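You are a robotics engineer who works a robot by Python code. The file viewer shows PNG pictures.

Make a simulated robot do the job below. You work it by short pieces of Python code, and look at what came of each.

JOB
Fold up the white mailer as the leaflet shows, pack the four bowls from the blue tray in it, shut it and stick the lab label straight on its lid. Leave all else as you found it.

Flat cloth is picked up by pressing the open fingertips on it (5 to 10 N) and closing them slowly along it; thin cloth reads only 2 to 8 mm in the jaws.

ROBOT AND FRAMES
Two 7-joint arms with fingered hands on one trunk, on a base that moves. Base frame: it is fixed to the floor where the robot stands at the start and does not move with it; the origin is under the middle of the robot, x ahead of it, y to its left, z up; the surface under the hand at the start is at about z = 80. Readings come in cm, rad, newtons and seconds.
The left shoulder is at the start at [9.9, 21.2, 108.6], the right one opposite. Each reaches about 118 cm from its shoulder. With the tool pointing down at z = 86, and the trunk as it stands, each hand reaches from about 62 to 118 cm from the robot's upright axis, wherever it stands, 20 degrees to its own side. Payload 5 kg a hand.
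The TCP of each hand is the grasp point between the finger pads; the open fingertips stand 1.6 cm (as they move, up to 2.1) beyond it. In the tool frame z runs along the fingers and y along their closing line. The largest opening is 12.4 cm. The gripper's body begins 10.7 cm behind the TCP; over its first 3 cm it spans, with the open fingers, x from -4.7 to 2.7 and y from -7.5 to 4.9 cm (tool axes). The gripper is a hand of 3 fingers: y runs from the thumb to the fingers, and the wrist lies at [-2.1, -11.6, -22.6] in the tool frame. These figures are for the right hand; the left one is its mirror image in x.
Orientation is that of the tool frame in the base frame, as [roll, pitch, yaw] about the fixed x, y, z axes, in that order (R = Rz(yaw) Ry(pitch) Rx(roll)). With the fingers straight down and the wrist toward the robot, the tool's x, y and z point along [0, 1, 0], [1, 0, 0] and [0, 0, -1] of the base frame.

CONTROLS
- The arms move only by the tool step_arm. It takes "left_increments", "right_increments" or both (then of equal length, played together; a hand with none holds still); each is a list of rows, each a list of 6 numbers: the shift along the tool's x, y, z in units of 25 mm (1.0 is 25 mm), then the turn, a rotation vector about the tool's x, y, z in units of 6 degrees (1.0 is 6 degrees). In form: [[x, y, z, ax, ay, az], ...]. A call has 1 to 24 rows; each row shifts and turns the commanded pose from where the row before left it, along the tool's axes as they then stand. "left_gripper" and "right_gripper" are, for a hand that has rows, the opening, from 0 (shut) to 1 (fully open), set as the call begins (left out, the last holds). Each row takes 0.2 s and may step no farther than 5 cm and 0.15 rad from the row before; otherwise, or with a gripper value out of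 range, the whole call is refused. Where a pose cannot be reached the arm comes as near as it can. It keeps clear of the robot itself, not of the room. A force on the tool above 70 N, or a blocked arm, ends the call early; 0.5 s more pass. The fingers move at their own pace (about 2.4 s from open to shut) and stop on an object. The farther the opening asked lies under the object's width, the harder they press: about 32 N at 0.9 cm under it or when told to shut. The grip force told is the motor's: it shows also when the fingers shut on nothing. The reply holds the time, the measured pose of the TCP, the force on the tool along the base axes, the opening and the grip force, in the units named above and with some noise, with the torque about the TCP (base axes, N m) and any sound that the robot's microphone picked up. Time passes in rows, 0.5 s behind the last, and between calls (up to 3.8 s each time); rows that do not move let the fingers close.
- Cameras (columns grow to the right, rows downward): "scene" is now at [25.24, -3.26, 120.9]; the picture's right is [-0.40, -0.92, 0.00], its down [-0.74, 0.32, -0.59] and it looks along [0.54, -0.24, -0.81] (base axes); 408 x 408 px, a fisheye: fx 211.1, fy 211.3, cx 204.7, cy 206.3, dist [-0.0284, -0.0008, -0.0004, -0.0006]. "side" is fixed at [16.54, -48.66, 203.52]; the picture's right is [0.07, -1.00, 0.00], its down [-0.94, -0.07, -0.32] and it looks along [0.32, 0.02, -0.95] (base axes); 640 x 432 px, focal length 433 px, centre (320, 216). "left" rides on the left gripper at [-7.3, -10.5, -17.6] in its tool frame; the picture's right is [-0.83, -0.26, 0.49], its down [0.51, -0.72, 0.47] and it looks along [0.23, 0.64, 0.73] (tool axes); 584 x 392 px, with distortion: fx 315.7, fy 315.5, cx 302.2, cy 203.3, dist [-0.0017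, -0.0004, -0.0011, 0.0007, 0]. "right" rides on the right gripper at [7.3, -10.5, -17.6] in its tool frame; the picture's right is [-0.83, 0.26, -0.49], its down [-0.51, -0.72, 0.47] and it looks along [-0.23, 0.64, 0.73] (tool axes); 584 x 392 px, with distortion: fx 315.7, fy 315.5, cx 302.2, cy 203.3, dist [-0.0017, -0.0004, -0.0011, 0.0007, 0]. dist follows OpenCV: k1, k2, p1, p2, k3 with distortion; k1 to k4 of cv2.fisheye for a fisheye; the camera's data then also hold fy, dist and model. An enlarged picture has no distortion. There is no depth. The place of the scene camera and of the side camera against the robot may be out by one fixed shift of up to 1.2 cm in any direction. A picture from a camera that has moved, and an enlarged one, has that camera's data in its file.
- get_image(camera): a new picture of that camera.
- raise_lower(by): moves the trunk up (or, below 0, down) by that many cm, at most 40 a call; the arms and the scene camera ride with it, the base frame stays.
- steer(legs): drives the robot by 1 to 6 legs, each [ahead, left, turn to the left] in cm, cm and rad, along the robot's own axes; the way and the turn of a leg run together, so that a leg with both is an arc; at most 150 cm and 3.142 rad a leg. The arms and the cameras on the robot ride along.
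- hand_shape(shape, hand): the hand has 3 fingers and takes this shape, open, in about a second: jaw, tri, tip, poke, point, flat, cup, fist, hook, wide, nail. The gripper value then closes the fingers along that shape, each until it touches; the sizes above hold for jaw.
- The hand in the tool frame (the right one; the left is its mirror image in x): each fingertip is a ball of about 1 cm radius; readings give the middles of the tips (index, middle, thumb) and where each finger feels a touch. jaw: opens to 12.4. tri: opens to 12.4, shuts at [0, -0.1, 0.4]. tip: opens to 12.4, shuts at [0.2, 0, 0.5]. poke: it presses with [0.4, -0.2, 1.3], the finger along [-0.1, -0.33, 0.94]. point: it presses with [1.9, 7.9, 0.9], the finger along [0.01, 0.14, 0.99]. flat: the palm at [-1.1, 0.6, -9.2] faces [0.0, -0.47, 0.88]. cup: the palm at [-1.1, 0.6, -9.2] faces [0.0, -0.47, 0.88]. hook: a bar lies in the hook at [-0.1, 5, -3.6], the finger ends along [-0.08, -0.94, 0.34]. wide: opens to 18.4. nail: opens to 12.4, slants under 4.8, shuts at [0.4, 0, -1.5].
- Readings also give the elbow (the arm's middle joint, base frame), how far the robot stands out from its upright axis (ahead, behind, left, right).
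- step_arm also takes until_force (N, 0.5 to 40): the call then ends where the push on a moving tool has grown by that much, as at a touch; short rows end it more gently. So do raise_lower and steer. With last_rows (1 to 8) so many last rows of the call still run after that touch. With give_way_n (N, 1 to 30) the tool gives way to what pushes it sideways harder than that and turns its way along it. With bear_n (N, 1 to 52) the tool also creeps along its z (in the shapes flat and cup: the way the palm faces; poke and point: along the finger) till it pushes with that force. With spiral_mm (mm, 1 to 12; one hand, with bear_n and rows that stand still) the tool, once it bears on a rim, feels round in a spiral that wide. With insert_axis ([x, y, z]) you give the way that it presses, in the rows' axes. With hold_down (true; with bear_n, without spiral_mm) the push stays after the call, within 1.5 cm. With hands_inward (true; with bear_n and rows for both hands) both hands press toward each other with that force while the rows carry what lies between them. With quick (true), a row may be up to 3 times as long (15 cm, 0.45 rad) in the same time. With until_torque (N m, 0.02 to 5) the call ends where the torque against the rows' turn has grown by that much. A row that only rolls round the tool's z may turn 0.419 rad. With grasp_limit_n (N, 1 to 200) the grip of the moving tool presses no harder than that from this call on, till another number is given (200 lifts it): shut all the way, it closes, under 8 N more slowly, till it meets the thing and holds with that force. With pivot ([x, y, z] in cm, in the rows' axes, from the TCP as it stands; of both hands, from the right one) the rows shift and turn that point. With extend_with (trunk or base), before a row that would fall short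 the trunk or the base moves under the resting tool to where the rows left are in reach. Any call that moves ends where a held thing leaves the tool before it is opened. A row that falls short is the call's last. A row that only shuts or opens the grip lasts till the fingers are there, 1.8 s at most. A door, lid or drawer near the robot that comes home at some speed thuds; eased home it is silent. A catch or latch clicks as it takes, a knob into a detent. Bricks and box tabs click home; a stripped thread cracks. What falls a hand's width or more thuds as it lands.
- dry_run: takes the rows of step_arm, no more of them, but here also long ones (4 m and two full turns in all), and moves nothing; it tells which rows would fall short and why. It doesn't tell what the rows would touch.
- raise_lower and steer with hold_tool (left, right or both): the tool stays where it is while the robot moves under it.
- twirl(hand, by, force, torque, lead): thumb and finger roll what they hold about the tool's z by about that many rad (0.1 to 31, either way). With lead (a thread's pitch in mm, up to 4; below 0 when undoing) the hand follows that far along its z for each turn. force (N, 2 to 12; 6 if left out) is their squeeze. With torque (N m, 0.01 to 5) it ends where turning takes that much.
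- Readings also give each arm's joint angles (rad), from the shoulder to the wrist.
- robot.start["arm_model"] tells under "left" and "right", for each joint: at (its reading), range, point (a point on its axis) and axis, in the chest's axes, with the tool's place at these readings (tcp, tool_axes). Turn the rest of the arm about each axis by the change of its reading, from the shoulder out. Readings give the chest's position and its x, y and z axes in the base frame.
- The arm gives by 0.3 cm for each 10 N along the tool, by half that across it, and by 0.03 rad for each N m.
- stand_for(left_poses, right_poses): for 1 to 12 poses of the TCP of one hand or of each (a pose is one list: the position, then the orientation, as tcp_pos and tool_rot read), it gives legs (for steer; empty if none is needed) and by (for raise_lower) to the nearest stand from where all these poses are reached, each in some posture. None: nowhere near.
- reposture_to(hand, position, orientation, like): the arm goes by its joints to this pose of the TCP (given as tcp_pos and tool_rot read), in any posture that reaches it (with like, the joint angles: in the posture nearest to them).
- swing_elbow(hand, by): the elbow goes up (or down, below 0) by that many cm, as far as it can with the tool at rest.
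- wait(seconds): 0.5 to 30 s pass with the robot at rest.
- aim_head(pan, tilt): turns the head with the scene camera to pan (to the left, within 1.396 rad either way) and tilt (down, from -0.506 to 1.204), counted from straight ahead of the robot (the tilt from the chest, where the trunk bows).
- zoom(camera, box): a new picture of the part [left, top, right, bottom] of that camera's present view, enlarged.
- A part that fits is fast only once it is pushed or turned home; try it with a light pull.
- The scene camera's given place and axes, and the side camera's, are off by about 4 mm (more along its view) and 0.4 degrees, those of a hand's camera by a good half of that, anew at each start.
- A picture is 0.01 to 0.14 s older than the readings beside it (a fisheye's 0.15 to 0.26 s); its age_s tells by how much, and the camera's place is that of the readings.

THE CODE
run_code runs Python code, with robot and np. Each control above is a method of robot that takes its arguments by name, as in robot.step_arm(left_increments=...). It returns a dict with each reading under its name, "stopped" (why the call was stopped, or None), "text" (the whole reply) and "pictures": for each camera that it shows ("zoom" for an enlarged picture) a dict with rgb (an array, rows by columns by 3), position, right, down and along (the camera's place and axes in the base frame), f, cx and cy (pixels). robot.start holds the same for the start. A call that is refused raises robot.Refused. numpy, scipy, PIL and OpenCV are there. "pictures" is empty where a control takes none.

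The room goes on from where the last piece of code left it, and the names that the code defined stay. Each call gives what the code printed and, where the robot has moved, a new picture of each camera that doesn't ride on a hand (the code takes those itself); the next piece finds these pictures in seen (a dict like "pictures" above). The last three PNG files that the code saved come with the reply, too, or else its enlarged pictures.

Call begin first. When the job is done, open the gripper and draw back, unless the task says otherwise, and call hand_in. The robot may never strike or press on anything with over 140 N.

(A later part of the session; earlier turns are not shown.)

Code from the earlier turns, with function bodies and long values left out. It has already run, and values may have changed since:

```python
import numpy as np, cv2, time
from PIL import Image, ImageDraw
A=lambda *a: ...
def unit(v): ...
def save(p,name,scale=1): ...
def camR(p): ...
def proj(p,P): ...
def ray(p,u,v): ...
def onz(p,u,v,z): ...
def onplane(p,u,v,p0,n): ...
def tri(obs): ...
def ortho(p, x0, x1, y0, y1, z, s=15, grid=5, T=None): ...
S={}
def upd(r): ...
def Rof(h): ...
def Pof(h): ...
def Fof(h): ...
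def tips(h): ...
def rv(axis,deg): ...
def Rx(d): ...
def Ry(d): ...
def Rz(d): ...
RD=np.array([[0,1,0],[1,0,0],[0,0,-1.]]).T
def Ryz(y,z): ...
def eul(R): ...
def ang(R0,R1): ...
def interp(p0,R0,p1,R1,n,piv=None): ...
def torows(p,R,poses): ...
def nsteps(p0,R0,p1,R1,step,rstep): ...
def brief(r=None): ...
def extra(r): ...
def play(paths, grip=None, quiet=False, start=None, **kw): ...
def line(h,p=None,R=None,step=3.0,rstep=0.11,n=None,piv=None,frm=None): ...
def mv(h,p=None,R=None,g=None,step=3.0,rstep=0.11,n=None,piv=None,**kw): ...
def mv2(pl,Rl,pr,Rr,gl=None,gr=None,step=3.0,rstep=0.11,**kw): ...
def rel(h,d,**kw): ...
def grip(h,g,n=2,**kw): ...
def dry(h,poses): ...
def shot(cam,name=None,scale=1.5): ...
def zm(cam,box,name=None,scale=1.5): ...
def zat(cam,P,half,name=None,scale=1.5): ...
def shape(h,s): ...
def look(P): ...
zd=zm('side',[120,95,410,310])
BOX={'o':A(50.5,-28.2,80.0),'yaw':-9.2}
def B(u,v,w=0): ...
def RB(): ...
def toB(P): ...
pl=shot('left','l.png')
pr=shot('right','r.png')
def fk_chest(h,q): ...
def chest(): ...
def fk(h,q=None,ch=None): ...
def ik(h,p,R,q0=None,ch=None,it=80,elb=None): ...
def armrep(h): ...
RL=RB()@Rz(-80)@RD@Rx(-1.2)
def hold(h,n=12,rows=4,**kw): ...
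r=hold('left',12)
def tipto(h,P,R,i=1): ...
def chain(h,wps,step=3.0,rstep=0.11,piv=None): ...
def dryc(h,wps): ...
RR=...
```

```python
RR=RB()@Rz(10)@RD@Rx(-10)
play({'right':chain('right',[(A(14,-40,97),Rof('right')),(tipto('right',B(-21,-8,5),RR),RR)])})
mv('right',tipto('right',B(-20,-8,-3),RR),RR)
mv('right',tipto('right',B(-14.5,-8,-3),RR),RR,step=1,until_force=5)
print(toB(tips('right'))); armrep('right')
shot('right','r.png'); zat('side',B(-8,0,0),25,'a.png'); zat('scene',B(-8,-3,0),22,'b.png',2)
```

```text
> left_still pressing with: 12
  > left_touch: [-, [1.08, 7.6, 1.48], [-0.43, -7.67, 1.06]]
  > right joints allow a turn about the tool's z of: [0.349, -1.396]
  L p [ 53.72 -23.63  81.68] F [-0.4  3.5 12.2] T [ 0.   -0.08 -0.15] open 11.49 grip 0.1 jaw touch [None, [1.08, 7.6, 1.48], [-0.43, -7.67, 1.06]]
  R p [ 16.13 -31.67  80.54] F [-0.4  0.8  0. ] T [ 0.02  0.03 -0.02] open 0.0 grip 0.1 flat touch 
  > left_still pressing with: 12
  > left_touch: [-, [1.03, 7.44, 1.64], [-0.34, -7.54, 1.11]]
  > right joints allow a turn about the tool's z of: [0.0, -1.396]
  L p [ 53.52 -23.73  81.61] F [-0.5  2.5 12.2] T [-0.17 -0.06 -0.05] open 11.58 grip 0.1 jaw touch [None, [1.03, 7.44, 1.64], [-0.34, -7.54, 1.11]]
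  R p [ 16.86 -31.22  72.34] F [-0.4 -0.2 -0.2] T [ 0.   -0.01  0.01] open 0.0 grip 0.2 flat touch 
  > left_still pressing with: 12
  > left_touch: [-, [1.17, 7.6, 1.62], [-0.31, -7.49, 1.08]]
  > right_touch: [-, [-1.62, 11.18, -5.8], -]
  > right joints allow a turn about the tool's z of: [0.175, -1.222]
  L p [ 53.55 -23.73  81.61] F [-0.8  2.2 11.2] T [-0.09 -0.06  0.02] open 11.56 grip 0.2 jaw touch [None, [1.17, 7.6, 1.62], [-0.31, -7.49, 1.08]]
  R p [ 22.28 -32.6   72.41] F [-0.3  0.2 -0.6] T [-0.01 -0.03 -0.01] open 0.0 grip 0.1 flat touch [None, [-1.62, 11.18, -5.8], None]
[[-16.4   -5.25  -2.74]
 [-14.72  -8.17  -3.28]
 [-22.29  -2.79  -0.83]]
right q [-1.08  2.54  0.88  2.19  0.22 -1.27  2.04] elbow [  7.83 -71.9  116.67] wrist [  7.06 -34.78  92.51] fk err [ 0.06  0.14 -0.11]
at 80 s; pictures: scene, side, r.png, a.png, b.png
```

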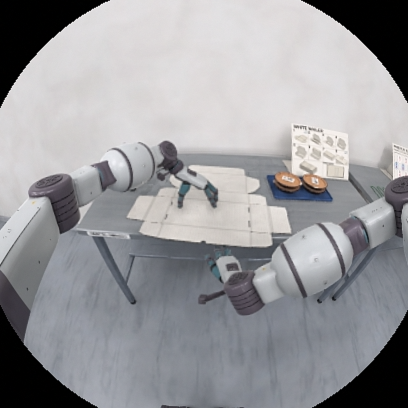

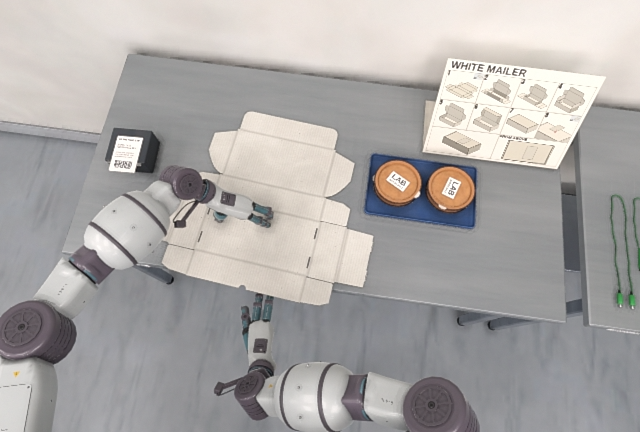

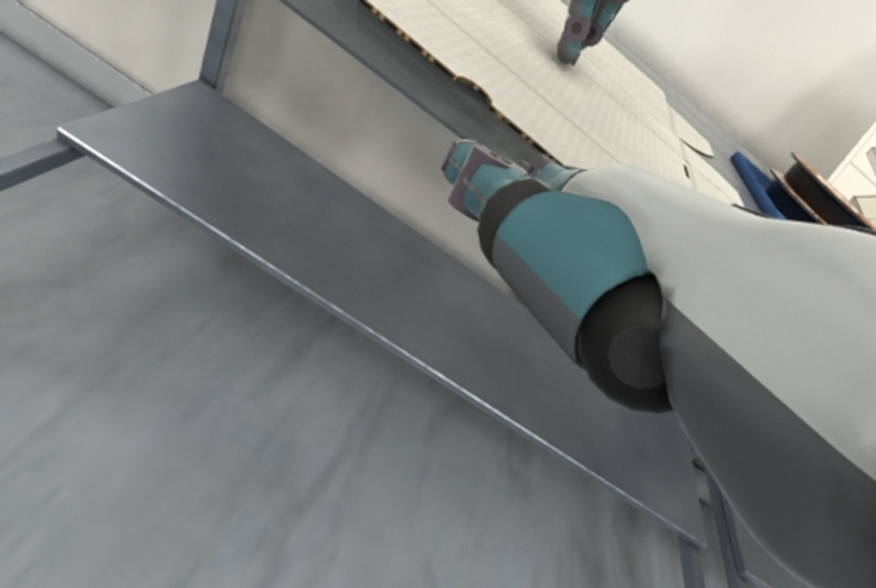

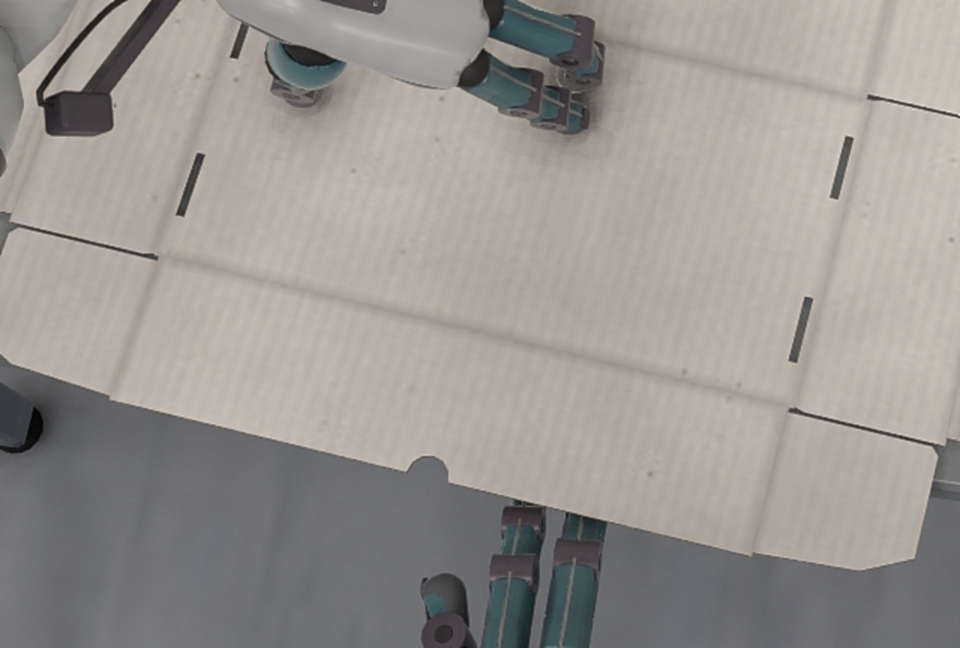

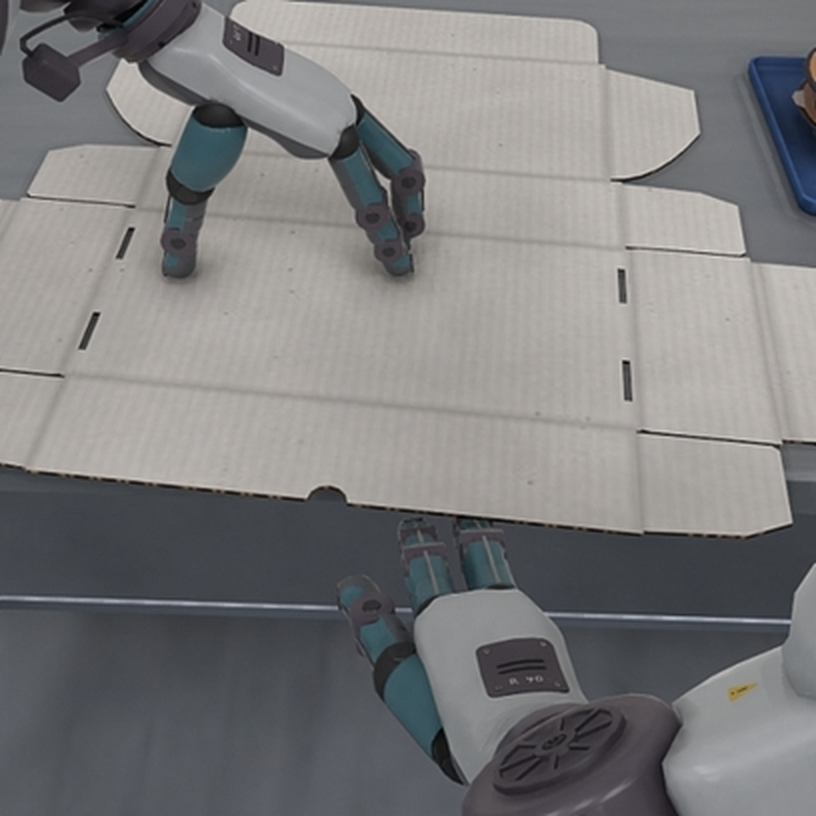

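```python
def TB(G): return BOX['o']+G@RB().T
save(ortho(zd,-18,42,-36,36,0.1,20,grid=2,T=TB),'a.png')
save(np.hstack([ortho(pl,-18,20,-36,10,0.1,18,grid=2,T=TB),ortho(pr,-18,20,-36,36,0.1,18,grid=2,T=TB)]),'b.png')
```

```text
at 80 s; pictures: a.png
```

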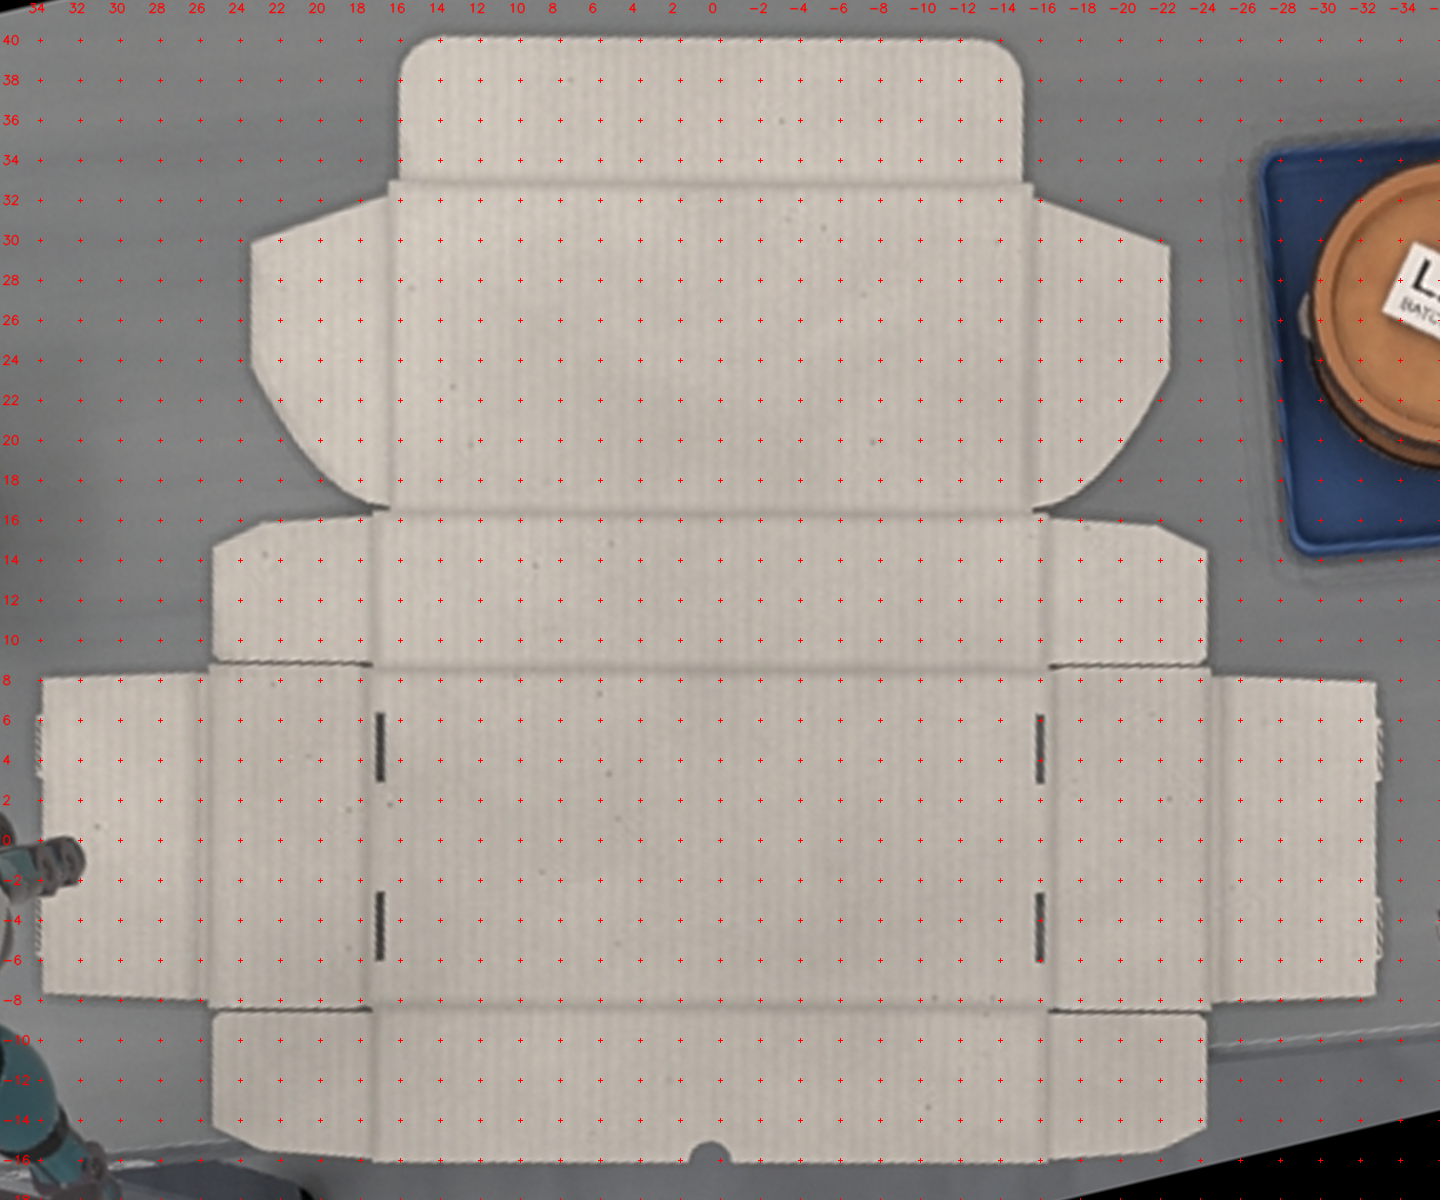

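View /workdir/runs/start0/b.png

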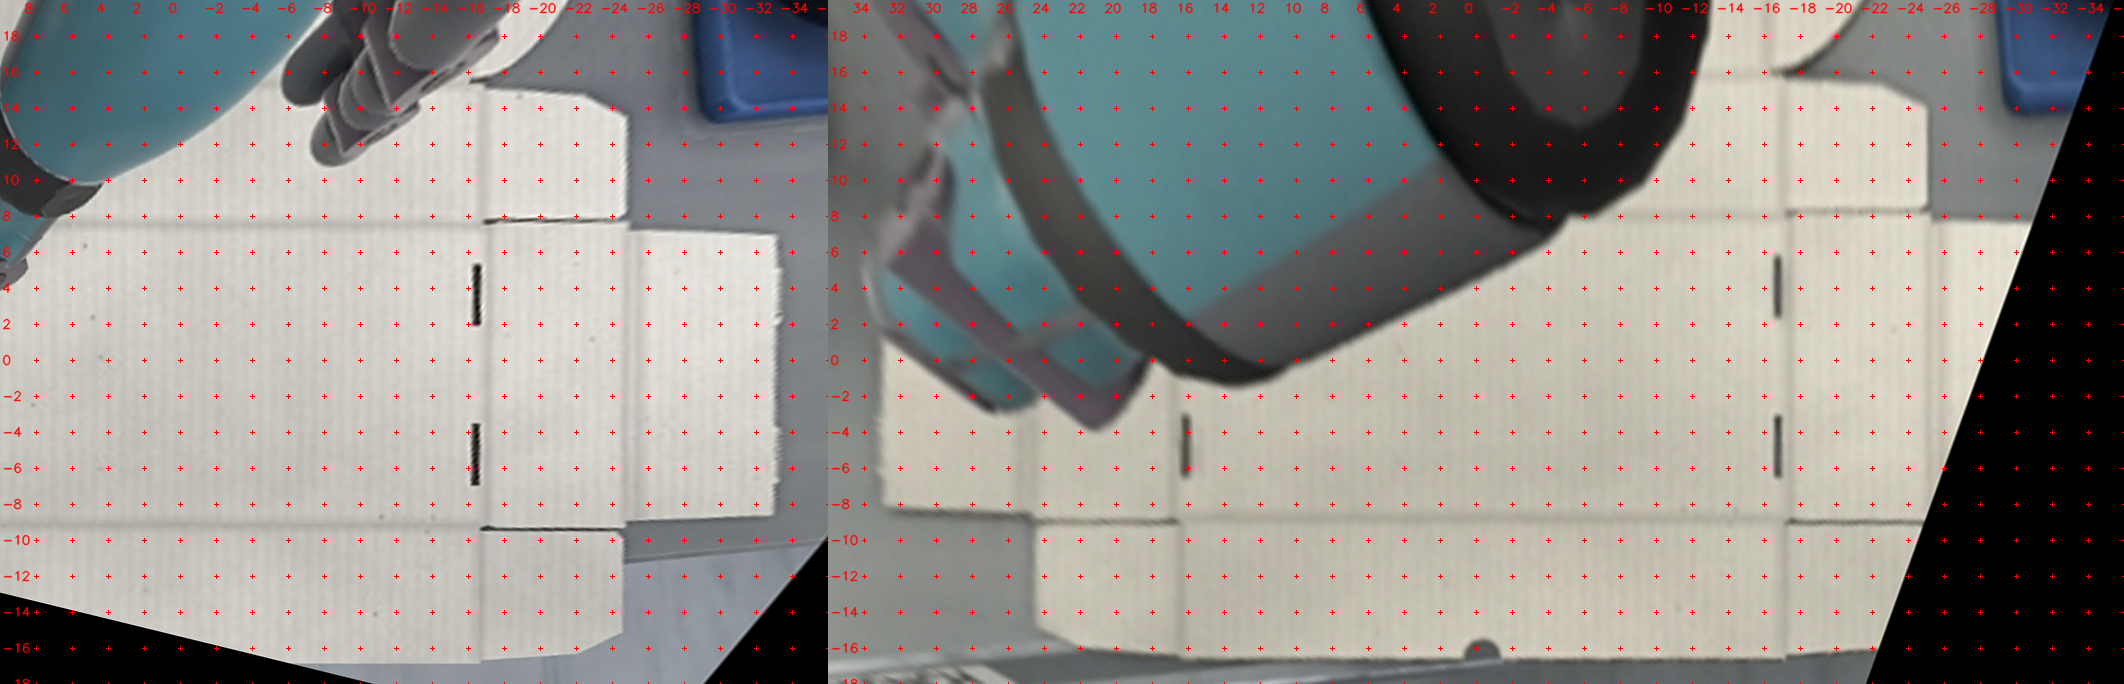

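```python
lib4=r'''
D=dict(hu=8.4,hv=17.05,H=7.75,ev=16.85,lid=16.4,lv=16.0,tk=7.3,tv=15.6,so=7.9,sp=0.7,si=7.65)
ANG=dict(F=0,Bk=0,eFL=0,eFR=0,eBL=0,eBR=0,sL=0,sR=0,iL=0,iR=0,lid=0,tk=0,dL=0,dR=0)
def panels(a=None,**kw):
    a=dict(ANG if a is None else a); a.update(kw); out={}; fr={}
    def child(o,e,d,n,th):
        c,s=np.cos(np.radians(th)),np.sin(np.radians(th)); return (o,e,c*d+s*n,-s*d+c*n)
    def poly(name,f,pts):
        o,e,d,n=f; out[name]=np.array([o+e*x+d*y for x,y in pts]); fr[name]=f
    X,Y,Z=np.eye(3); hu,hv,H,ev=D['hu'],D['hv'],D['H'],D['ev']
    out['base']=A([[-hu,-hv,0],[hu,-hv,0],[hu,hv,0],[-hu,hv,0]])
    for nm,k,sg in(('F','F',-1),('Bk','B',1)):
        f=child(sg*hu*X,Y,sg*X,Z,a[nm]); poly(nm,f,[(-ev,0),(ev,0),(ev,H),(-ev,H)])
        for sd,t in(('L',1),('R',-1)):
            g=child(f[0]+t*ev*Y,f[2],t*Y,f[3],a['e'+k+sd]); poly('e'+k+sd,g,[(0.25,0),(0.25,7.95),(6.0,7.95),(7.25,5.4),(7.65,0)])
    f=fr['Bk']; l=child(f[0]+f[2]*H,Y,f[2],f[3],a['lid']); lv=D['lv']; poly('lid',l,[(-lv,0),(lv,0),(lv,D['lid']),(-lv,D['lid'])])
    t=child(l[0]+l[2]*D['lid'],Y,l[2],l[3],a['tk']); tv=D['tv']; k=D['tk']; poly('tk',t,[(-tv,0),(tv,0),(tv,k-1.8),(tv-.55,k-.55),(tv-1.8,k),(-tv+1.8,k),(-tv+.55,k-.55),(-tv,k-1.8)])
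    for sd,t in(('L',1),('R',-1)):
        g=child(l[0]+t*lv*Y,l[2],t*Y,l[3],a['d'+sd]); poly('d'+sd,g,[(0.2,0),(0.7,1.8),(2.2,3.7),(4.6,5.5),(7.3,6.95),(13.5,6.95),(15.8,0)])
        s=child(t*hv*Y,X,t*Y,Z,a['s'+sd]); poly('s'+sd,s,[(-8.5,0),(8.5,0),(8.5,D['so']),(-8.5,D['so'])])
        ia=a['i'+sd]; i1,i2=(ia if isinstance(ia,(tuple,list)) else (ia/2,ia/2))
        p=child(s[0]+s[2]*D['so'],X,s[2],s[3],i1); poly('p'+sd,p,[(-8.15,0),(8.15,0),(8.15,D['sp']),(-8.15,D['sp'])])
        q=child(p[0]+p[2]*D['sp'],X,p[2],p[3],i2); poly('i'+sd,q,[(-8.1,0),(8.1,0),(7.85,D['si']),(-7.85,D['si'])])
        for j,(u0,u1) in enumerate([(2.7,6.1),(-2.7,-6.1)]): out['slot%s%d'%(sd,j)]=A([[u0,t*16.45,0],[u1,t*16.45,0]])
    return out,fr
def TB(G): return BOX['o']+np.asarray(G)@RB().T
def over(p,name=None,scale=1.5,only=None,pts=None,**kw):
    im=np.asarray(Image.fromarray(np.asarray(p['rgb']).astype(np.uint8)).resize((int(p['rgb'].shape[1]*scale),int(p['rgb'].shape[0]*scale)),Image.LANCZOS)).copy()
    P,_=panels(**kw)
    for k,pl in P.items():
        if only is not None and k not in only: continue
        for i in range(len(pl)):
            seg=TB(np.linspace(pl[i],pl[(i+1)%len(pl)],14))
            if ((seg-p['position'])@p['along']).min()<1: continue
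            for uv in proj(p,seg)*scale:
                if abs(uv).max()<5000: cv2.circle(im,(int(uv[0]*16),int(uv[1]*16)),18,(255,0,0),-1,cv2.LINE_AA,4)
    if pts is not None:
        for uv in proj(p,np.asarray(pts))*scale: cv2.drawMarker(im,(int(uv[0]),int(uv[1])),(0,200,0),cv2.MARKER_CROSS,12,1)
    if name: save(im,name)
    return im
CAMOFF={'side':A(-0.8,-0.6,0),'scene':A(0,0,0),'left':A(0,0,0),'right':A(0,0,0)}
def fixcam(cam,p):
    p=dict(p); p['position']=np.asarray(p['position'],float)+CAMOFF[cam]; p['cam']=cam; return p
def shot(cam,name=None,scale=1.5):
    p=fixcam(cam,robot.get_image(camera=cam)['pictures'][cam])
    if name: save(p,name,scale)
    return p
def zm(cam,box,name=None,scale=1.5):
    p=fixcam(cam,robot.zoom(camera=cam,box=[int(x) for x in box])['pictures']['zoom'])
    if name: save(p,name,scale)
    return p
def extra(r):
    for l in r['text'].split('\n'):
        k=l.split(':')[0]
        if k in('t','trunk travel left (down, up)','robot x, y, heading','stands out','chest position','chest axes','head pan, tilt'): continue
        if k.startswith(('left_','right_')) and k.split('_',1)[1] in('tcp_pos','tool_rot','ft_force','wrist_torque','opening','grasp_force','shape','fingertips','joint angles','elbow','touch','still pressing with','mean force'): continue
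        if 'joints allow a turn' in l: continue
        if l.strip(): print('  >',l)
def upd(r):
    if 'left_tcp_pos' in r:
        for h in('left','right'):
            for k in('_touch','_mean force','_still pressing with'): S.pop(h+k,None)
    for k,v in r.items():
        if k not in('pictures',): S[k]=v
    return r
def touchB(h):
    t=S.get(h+'_touch')
    if not t: return ''
    return ' '.join('-' if x is None else str(toB(Pof(h)+Rof(h)@np.array(x))) for x in t)
def brief(r=None,hs=('left','right')):
    for h in hs:
        F=np.array(S.get(h+'_mean force',S[h+'_ft_force']))
        print(' ',h[0].upper(),'pB',toB(Pof(h)),'FB'+('m' if h+'_mean force' in S else ''),F@RB(),'op',S[h+'_opening'],'g',S[h+'_grasp_force'],S[h+'_shape'],'hold' if h+'_still pressing with' in S else '',touchB(h))
def wait(s=1,hs=('left','right')):
    r=upd(robot.wait(seconds=s)); extra(r); brief(hs=hs); return r
'''
open('lib4.py','w').write(lib4); exec(lib4)
BOX['o']=B(-0.6,-0.2,0)
wait(1)
for u,w in [(-14,-1.5),(-14,0),(-13.6,1.5),(-13,3)]:
    mv('right',tipto('right',B(u,-8,w),RR),RR,step=0.5,until_force=12,quiet=True); wait(1,('right',)); print(toB(tips('right'))[1])
ANG['F']=40
over(zat('side',B(0,0,0),28),'a.png',pts=np.vstack([tips('left'),tips('right')])); over(zat('scene',B(0,0,0),28),'b.png',2,pts=np.vstack([tips('left'),tips('right')])); over(shot('right'),'c.png')
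```

```text
L pB [2.9  5.09 1.4 ] FBm [-0.34  1.42 12.48] op 11.55 g 0.2 jaw hold - [ 5.35 -2.05  0.15] [ 1.23 12.3   0.04]
  R pB [-26.51  -8.66  -7.75] FBm [ 0.09  0.38 -0.18] op 0.0 g 0.0 flat  
  R pB [-26.63  -8.65  -6.16] FBm [-2.58 -0.5  -2.87] op 0.0 g 0.1 flat  - [-16.12  -8.37   1.31] -
[-13.96  -8.    -1.56]
  R pB [-26.55  -8.62  -4.8 ] FBm [-2.25 -0.16 -3.55] op 0.0 g 0.0 flat  - [-15.81  -8.43   2.5 ] -
[-13.98  -7.88  -0.18]
  R pB [-26.18  -8.68  -3.02] FBm [-1.06 -0.2  -3.82] op 0.0 g 0.1 flat  - [-15.5   -8.39   4.2 ] -
[-13.59  -8.05   1.59]
  R pB [-25.55  -8.71  -1.92] FBm [-1.72 -0.8  -4.05] op 0.0 g 0.1 flat  - [-14.71  -8.45   5.63] -
[-12.96  -8.03   2.81]
at 93 s; pictures: scene, side, a.png, b.png, c.png
```

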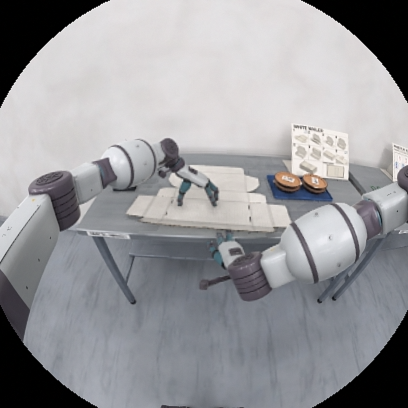

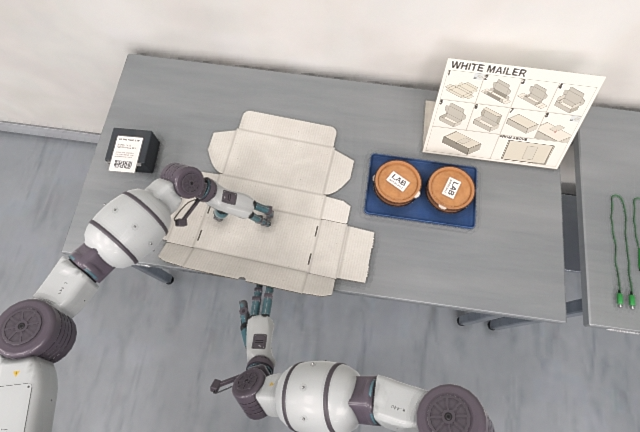

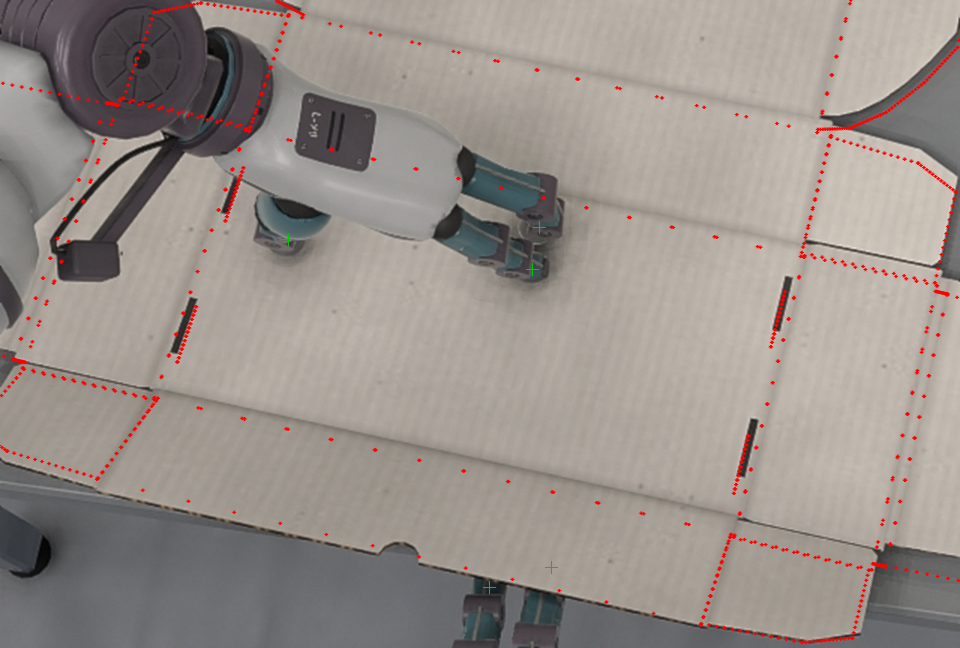

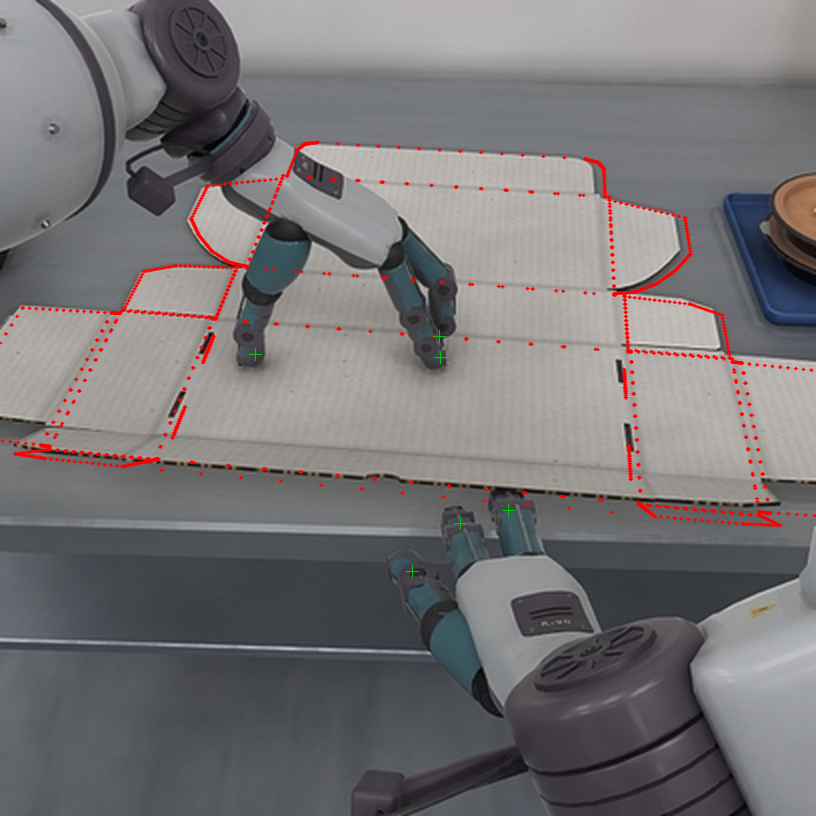

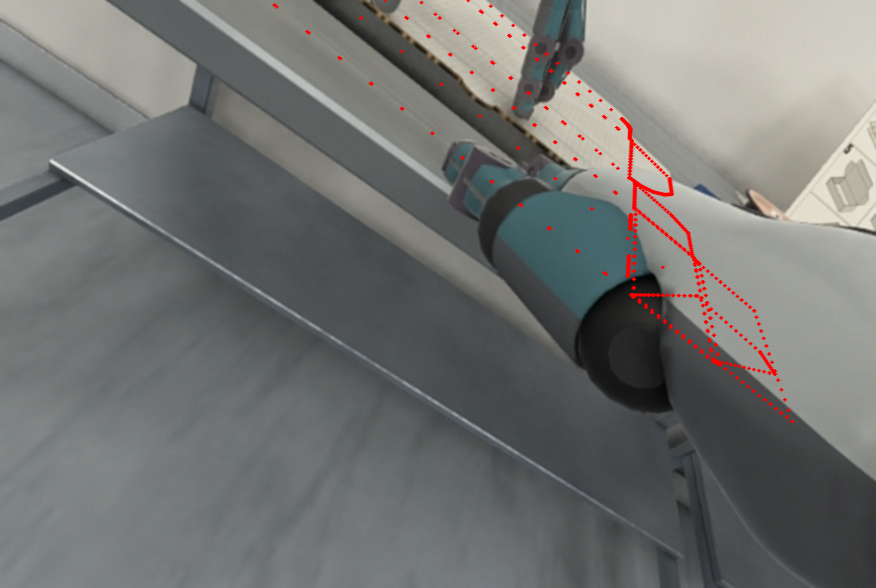

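```python
hold('left',22,rows=6)
wait(1)
print(S['left_fingertips'])
p1=zat('scene',B(0,0,0),28); 
mv('right',tipto('right',B(-19,-8,0),RR),RR,step=1); wait(1.5)
p2=zat('scene',B(0,0,0),28)
save(np.hstack([over(p1,None,1.6,F=45),over(p2,None,1.6,F=20)]),'a.png')
over(shot('right'),'c.png',F=20); over(shot('left'),'b.png',F=20)
```

```text
L pB [3.08 4.96 1.83] FBm [ 1.86 -0.16 18.48] op 11.21 g 0.0 jaw hold - [ 5.39 -2.29  0.38] [ 1.18 12.6   0.57]
  R pB [-25.58  -8.67  -1.94] FBm [-0.96 -0.53 -5.59] op 0.0 g 0.1 flat  - [-14.27  -8.27   4.95] -
  L pB [3.06 5.13 1.64] FBm [ 1.38  0.36 20.12] op 11.24 g 0.0 jaw hold - [ 5.31 -2.11  0.2 ] [ 1.12 12.75  0.42]
  R pB [-25.71  -8.6   -1.73] FBm [-1.01 -0.07 -5.55] op 0.0 g 0.1 flat  - [-12.8   -8.39   3.34] -
[[-0.92, 7.16, 0.35], [1.65, 7.22, 0.5], [-0.06, -6.99, 0.08]]
  L pB [3.14 5.06 1.46] FB [ 1.18  2.12 21.2 ] op 11.23 g 0.1 jaw hold - [ 5.53 -2.13  0.16] [ 1.2  12.68  0.21]
  R pB [-31.21  -8.82  -4.31] FB [-0.74 -0.42  0.  ] op 0.0 g 0.1 flat  
  L pB [3.15 5.07 1.47] FBm [ 1.67  2.19 21.01] op 11.24 g 0.1 jaw hold - [ 5.45 -2.21  0.11] [ 1.24 12.78  0.22]
  R pB [-31.2  -8.8  -4.3] FBm [-0.06 -0.03 -0.03] op 0.0 g 0.1 flat
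at 102 s; pictures: scene, side, a.png, c.png, b.png
```

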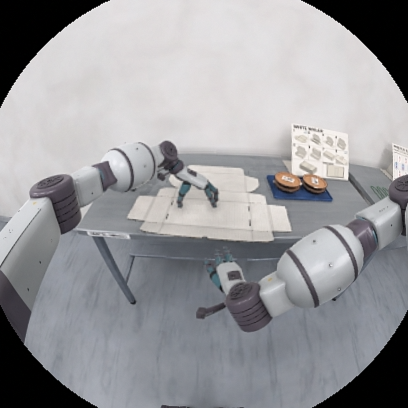

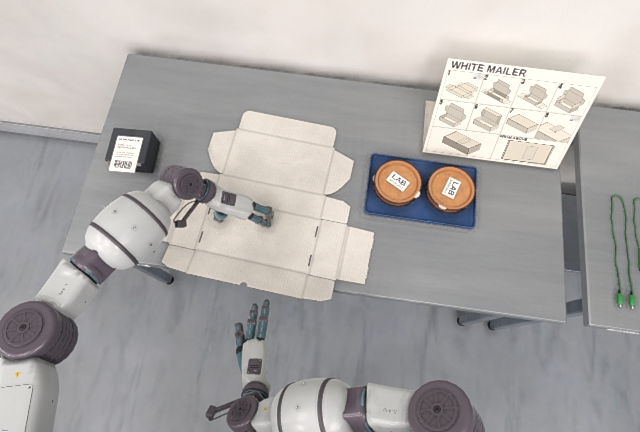

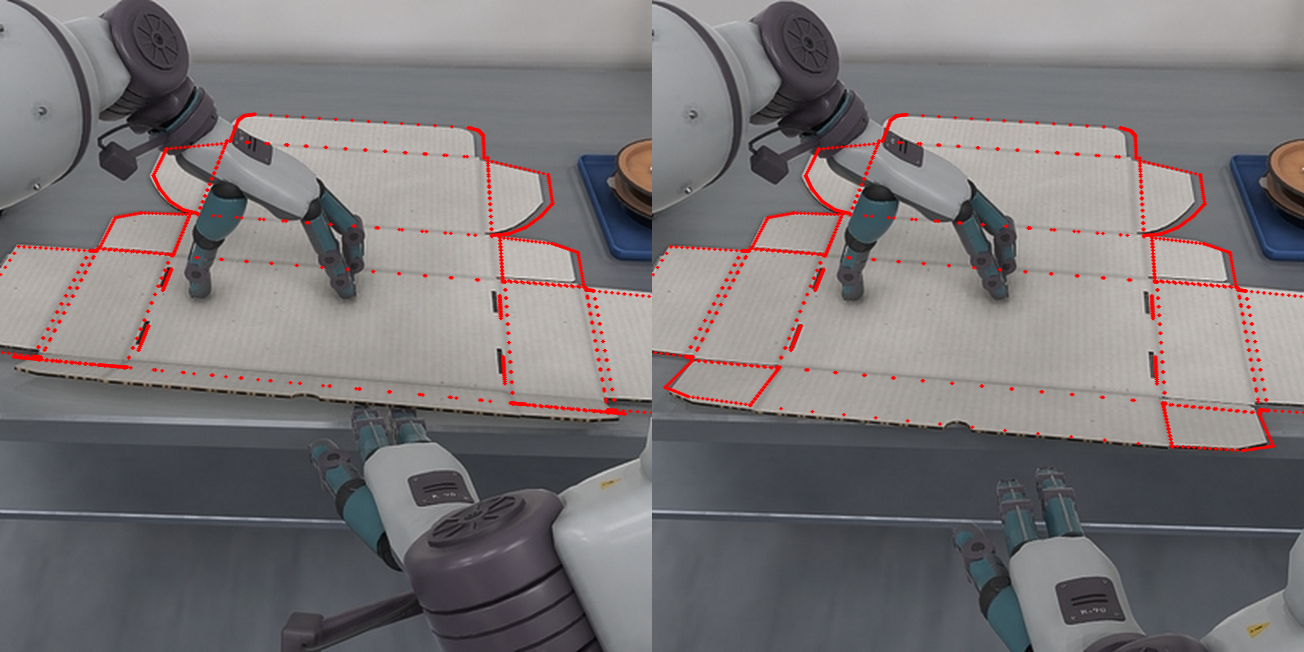

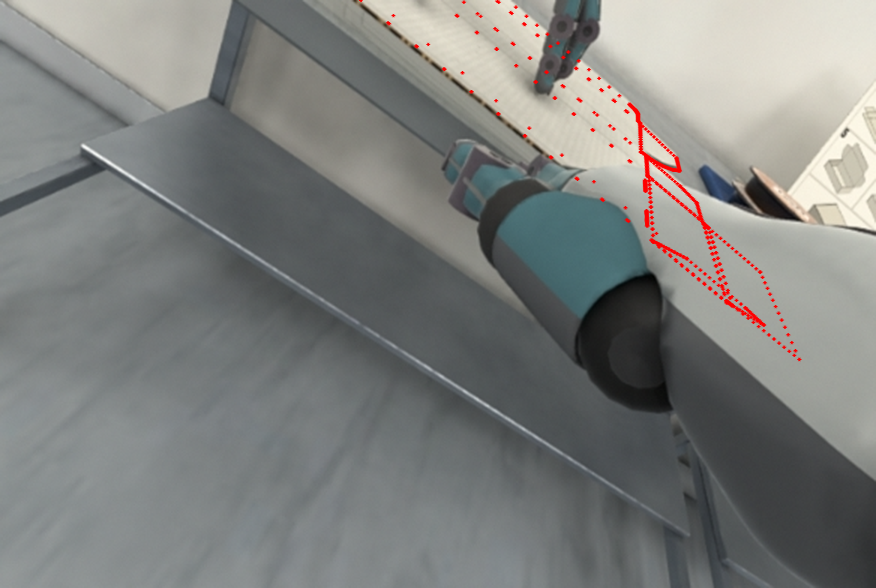

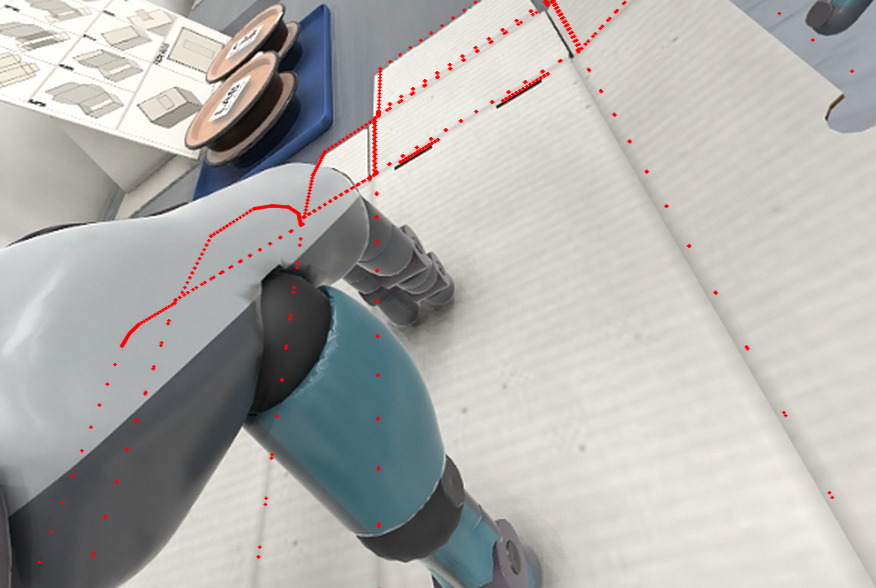

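```python
def wallpt(th,r,off,v,sg=-1):
    t=np.radians(th); return B(sg*(D['hu']+r*np.cos(t)+off*np.sin(t)),v,r*np.sin(t)-off*np.cos(t))
mv('right',tipto('right',B(-15,-8,-1),RR),RR,step=1,quiet=True)
for ths in [(20,30,40,50),(57,64,70),(78,86,95)]:
    play({'right':chain('right',[(tipto('right',wallpt(t,6,1.1,-8),RR),RR) for t in ths],step=0.6)},until_force=15,quiet=True); wait(1); print(toB(tips('right'))[1])
p1=zat('side',B(-4,0,0),28)
mv('right',tipto('right',wallpt(50,8,2.5,-8),RR),RR,step=1); wait(1.5)
p2=zat('side',B(-4,0,0),28)
save(np.hstack([over(p1,None,1.2,F=95),over(p2,None,1.2,F=65)]),'a.png')
over(zat('scene',B(0,0,0),28),'c.png',2,F=65); over(shot('left'),'b.png',F=65)
```

```text
L pB [3.09 4.99 1.35] FBm [ 3.3   0.36 23.43] op 11.24 g 0.0 jaw hold - [ 5.49 -2.26  0.01] [ 0.99 12.54  0.1 ]
  R pB [-25.67  -8.77  -1.15] FBm [-3.18 -0.42 -5.79] op 0.0 g 0.1 flat  - [-12.36  -8.51   4.16] -
[-12.95  -8.16   3.43]
  L pB [3.1  4.95 1.46] FBm [ 3.95 -0.07 21.98] op 11.2 g 0.1 jaw hold - [ 5.47 -2.39  0.16] [ 1.09 12.52  0.25]
  R pB [-24.26  -8.67   0.68] FBm [-4.6  -1.12 -5.18] op 0.0 g 0.0 flat  - [-10.33  -8.23   5.9 ] -
[-11.45  -7.99   5.74]
  L pB [3.15 5.01 1.28] FBm [ 4.43  0.16 21.66] op 11.18 g 0.0 jaw hold - [ 5.57 -2.25  0.02] [ 1.18 12.63 -0.02]
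  R pB [-21.58  -8.44   1.45] FBm [-3.88  0.18 -0.94] op 0.0 g 0.2 flat  - [-8.03 -8.09  6.7 ] -
[-9.16 -7.72  6.32]
  L pB [3.18 4.99 1.31] FB [ 3.35 -0.67 22.1 ] op 11.3 g 0.1 jaw hold - [ 5.54 -2.2  -0.06] [ 1.15 12.63  0.05]
  R pB [-28.06  -8.89  -0.15] FB [ 0.57 -0.41 -0.8 ] op 0.0 g 0.0 flat  
  L pB [3.18 4.99 1.3 ] FBm [ 3.81 -0.54 22.1 ] op 11.3 g 0.1 jaw hold - [ 5.55 -2.26 -0.05] [ 1.11 12.65 -0.06]
  R pB [-28.07  -8.88  -0.16] FBm [0.13 0.09 0.09] op 0.0 g 0.1 flat
at 119 s; pictures: scene, side, a.png, c.png, b.png
```

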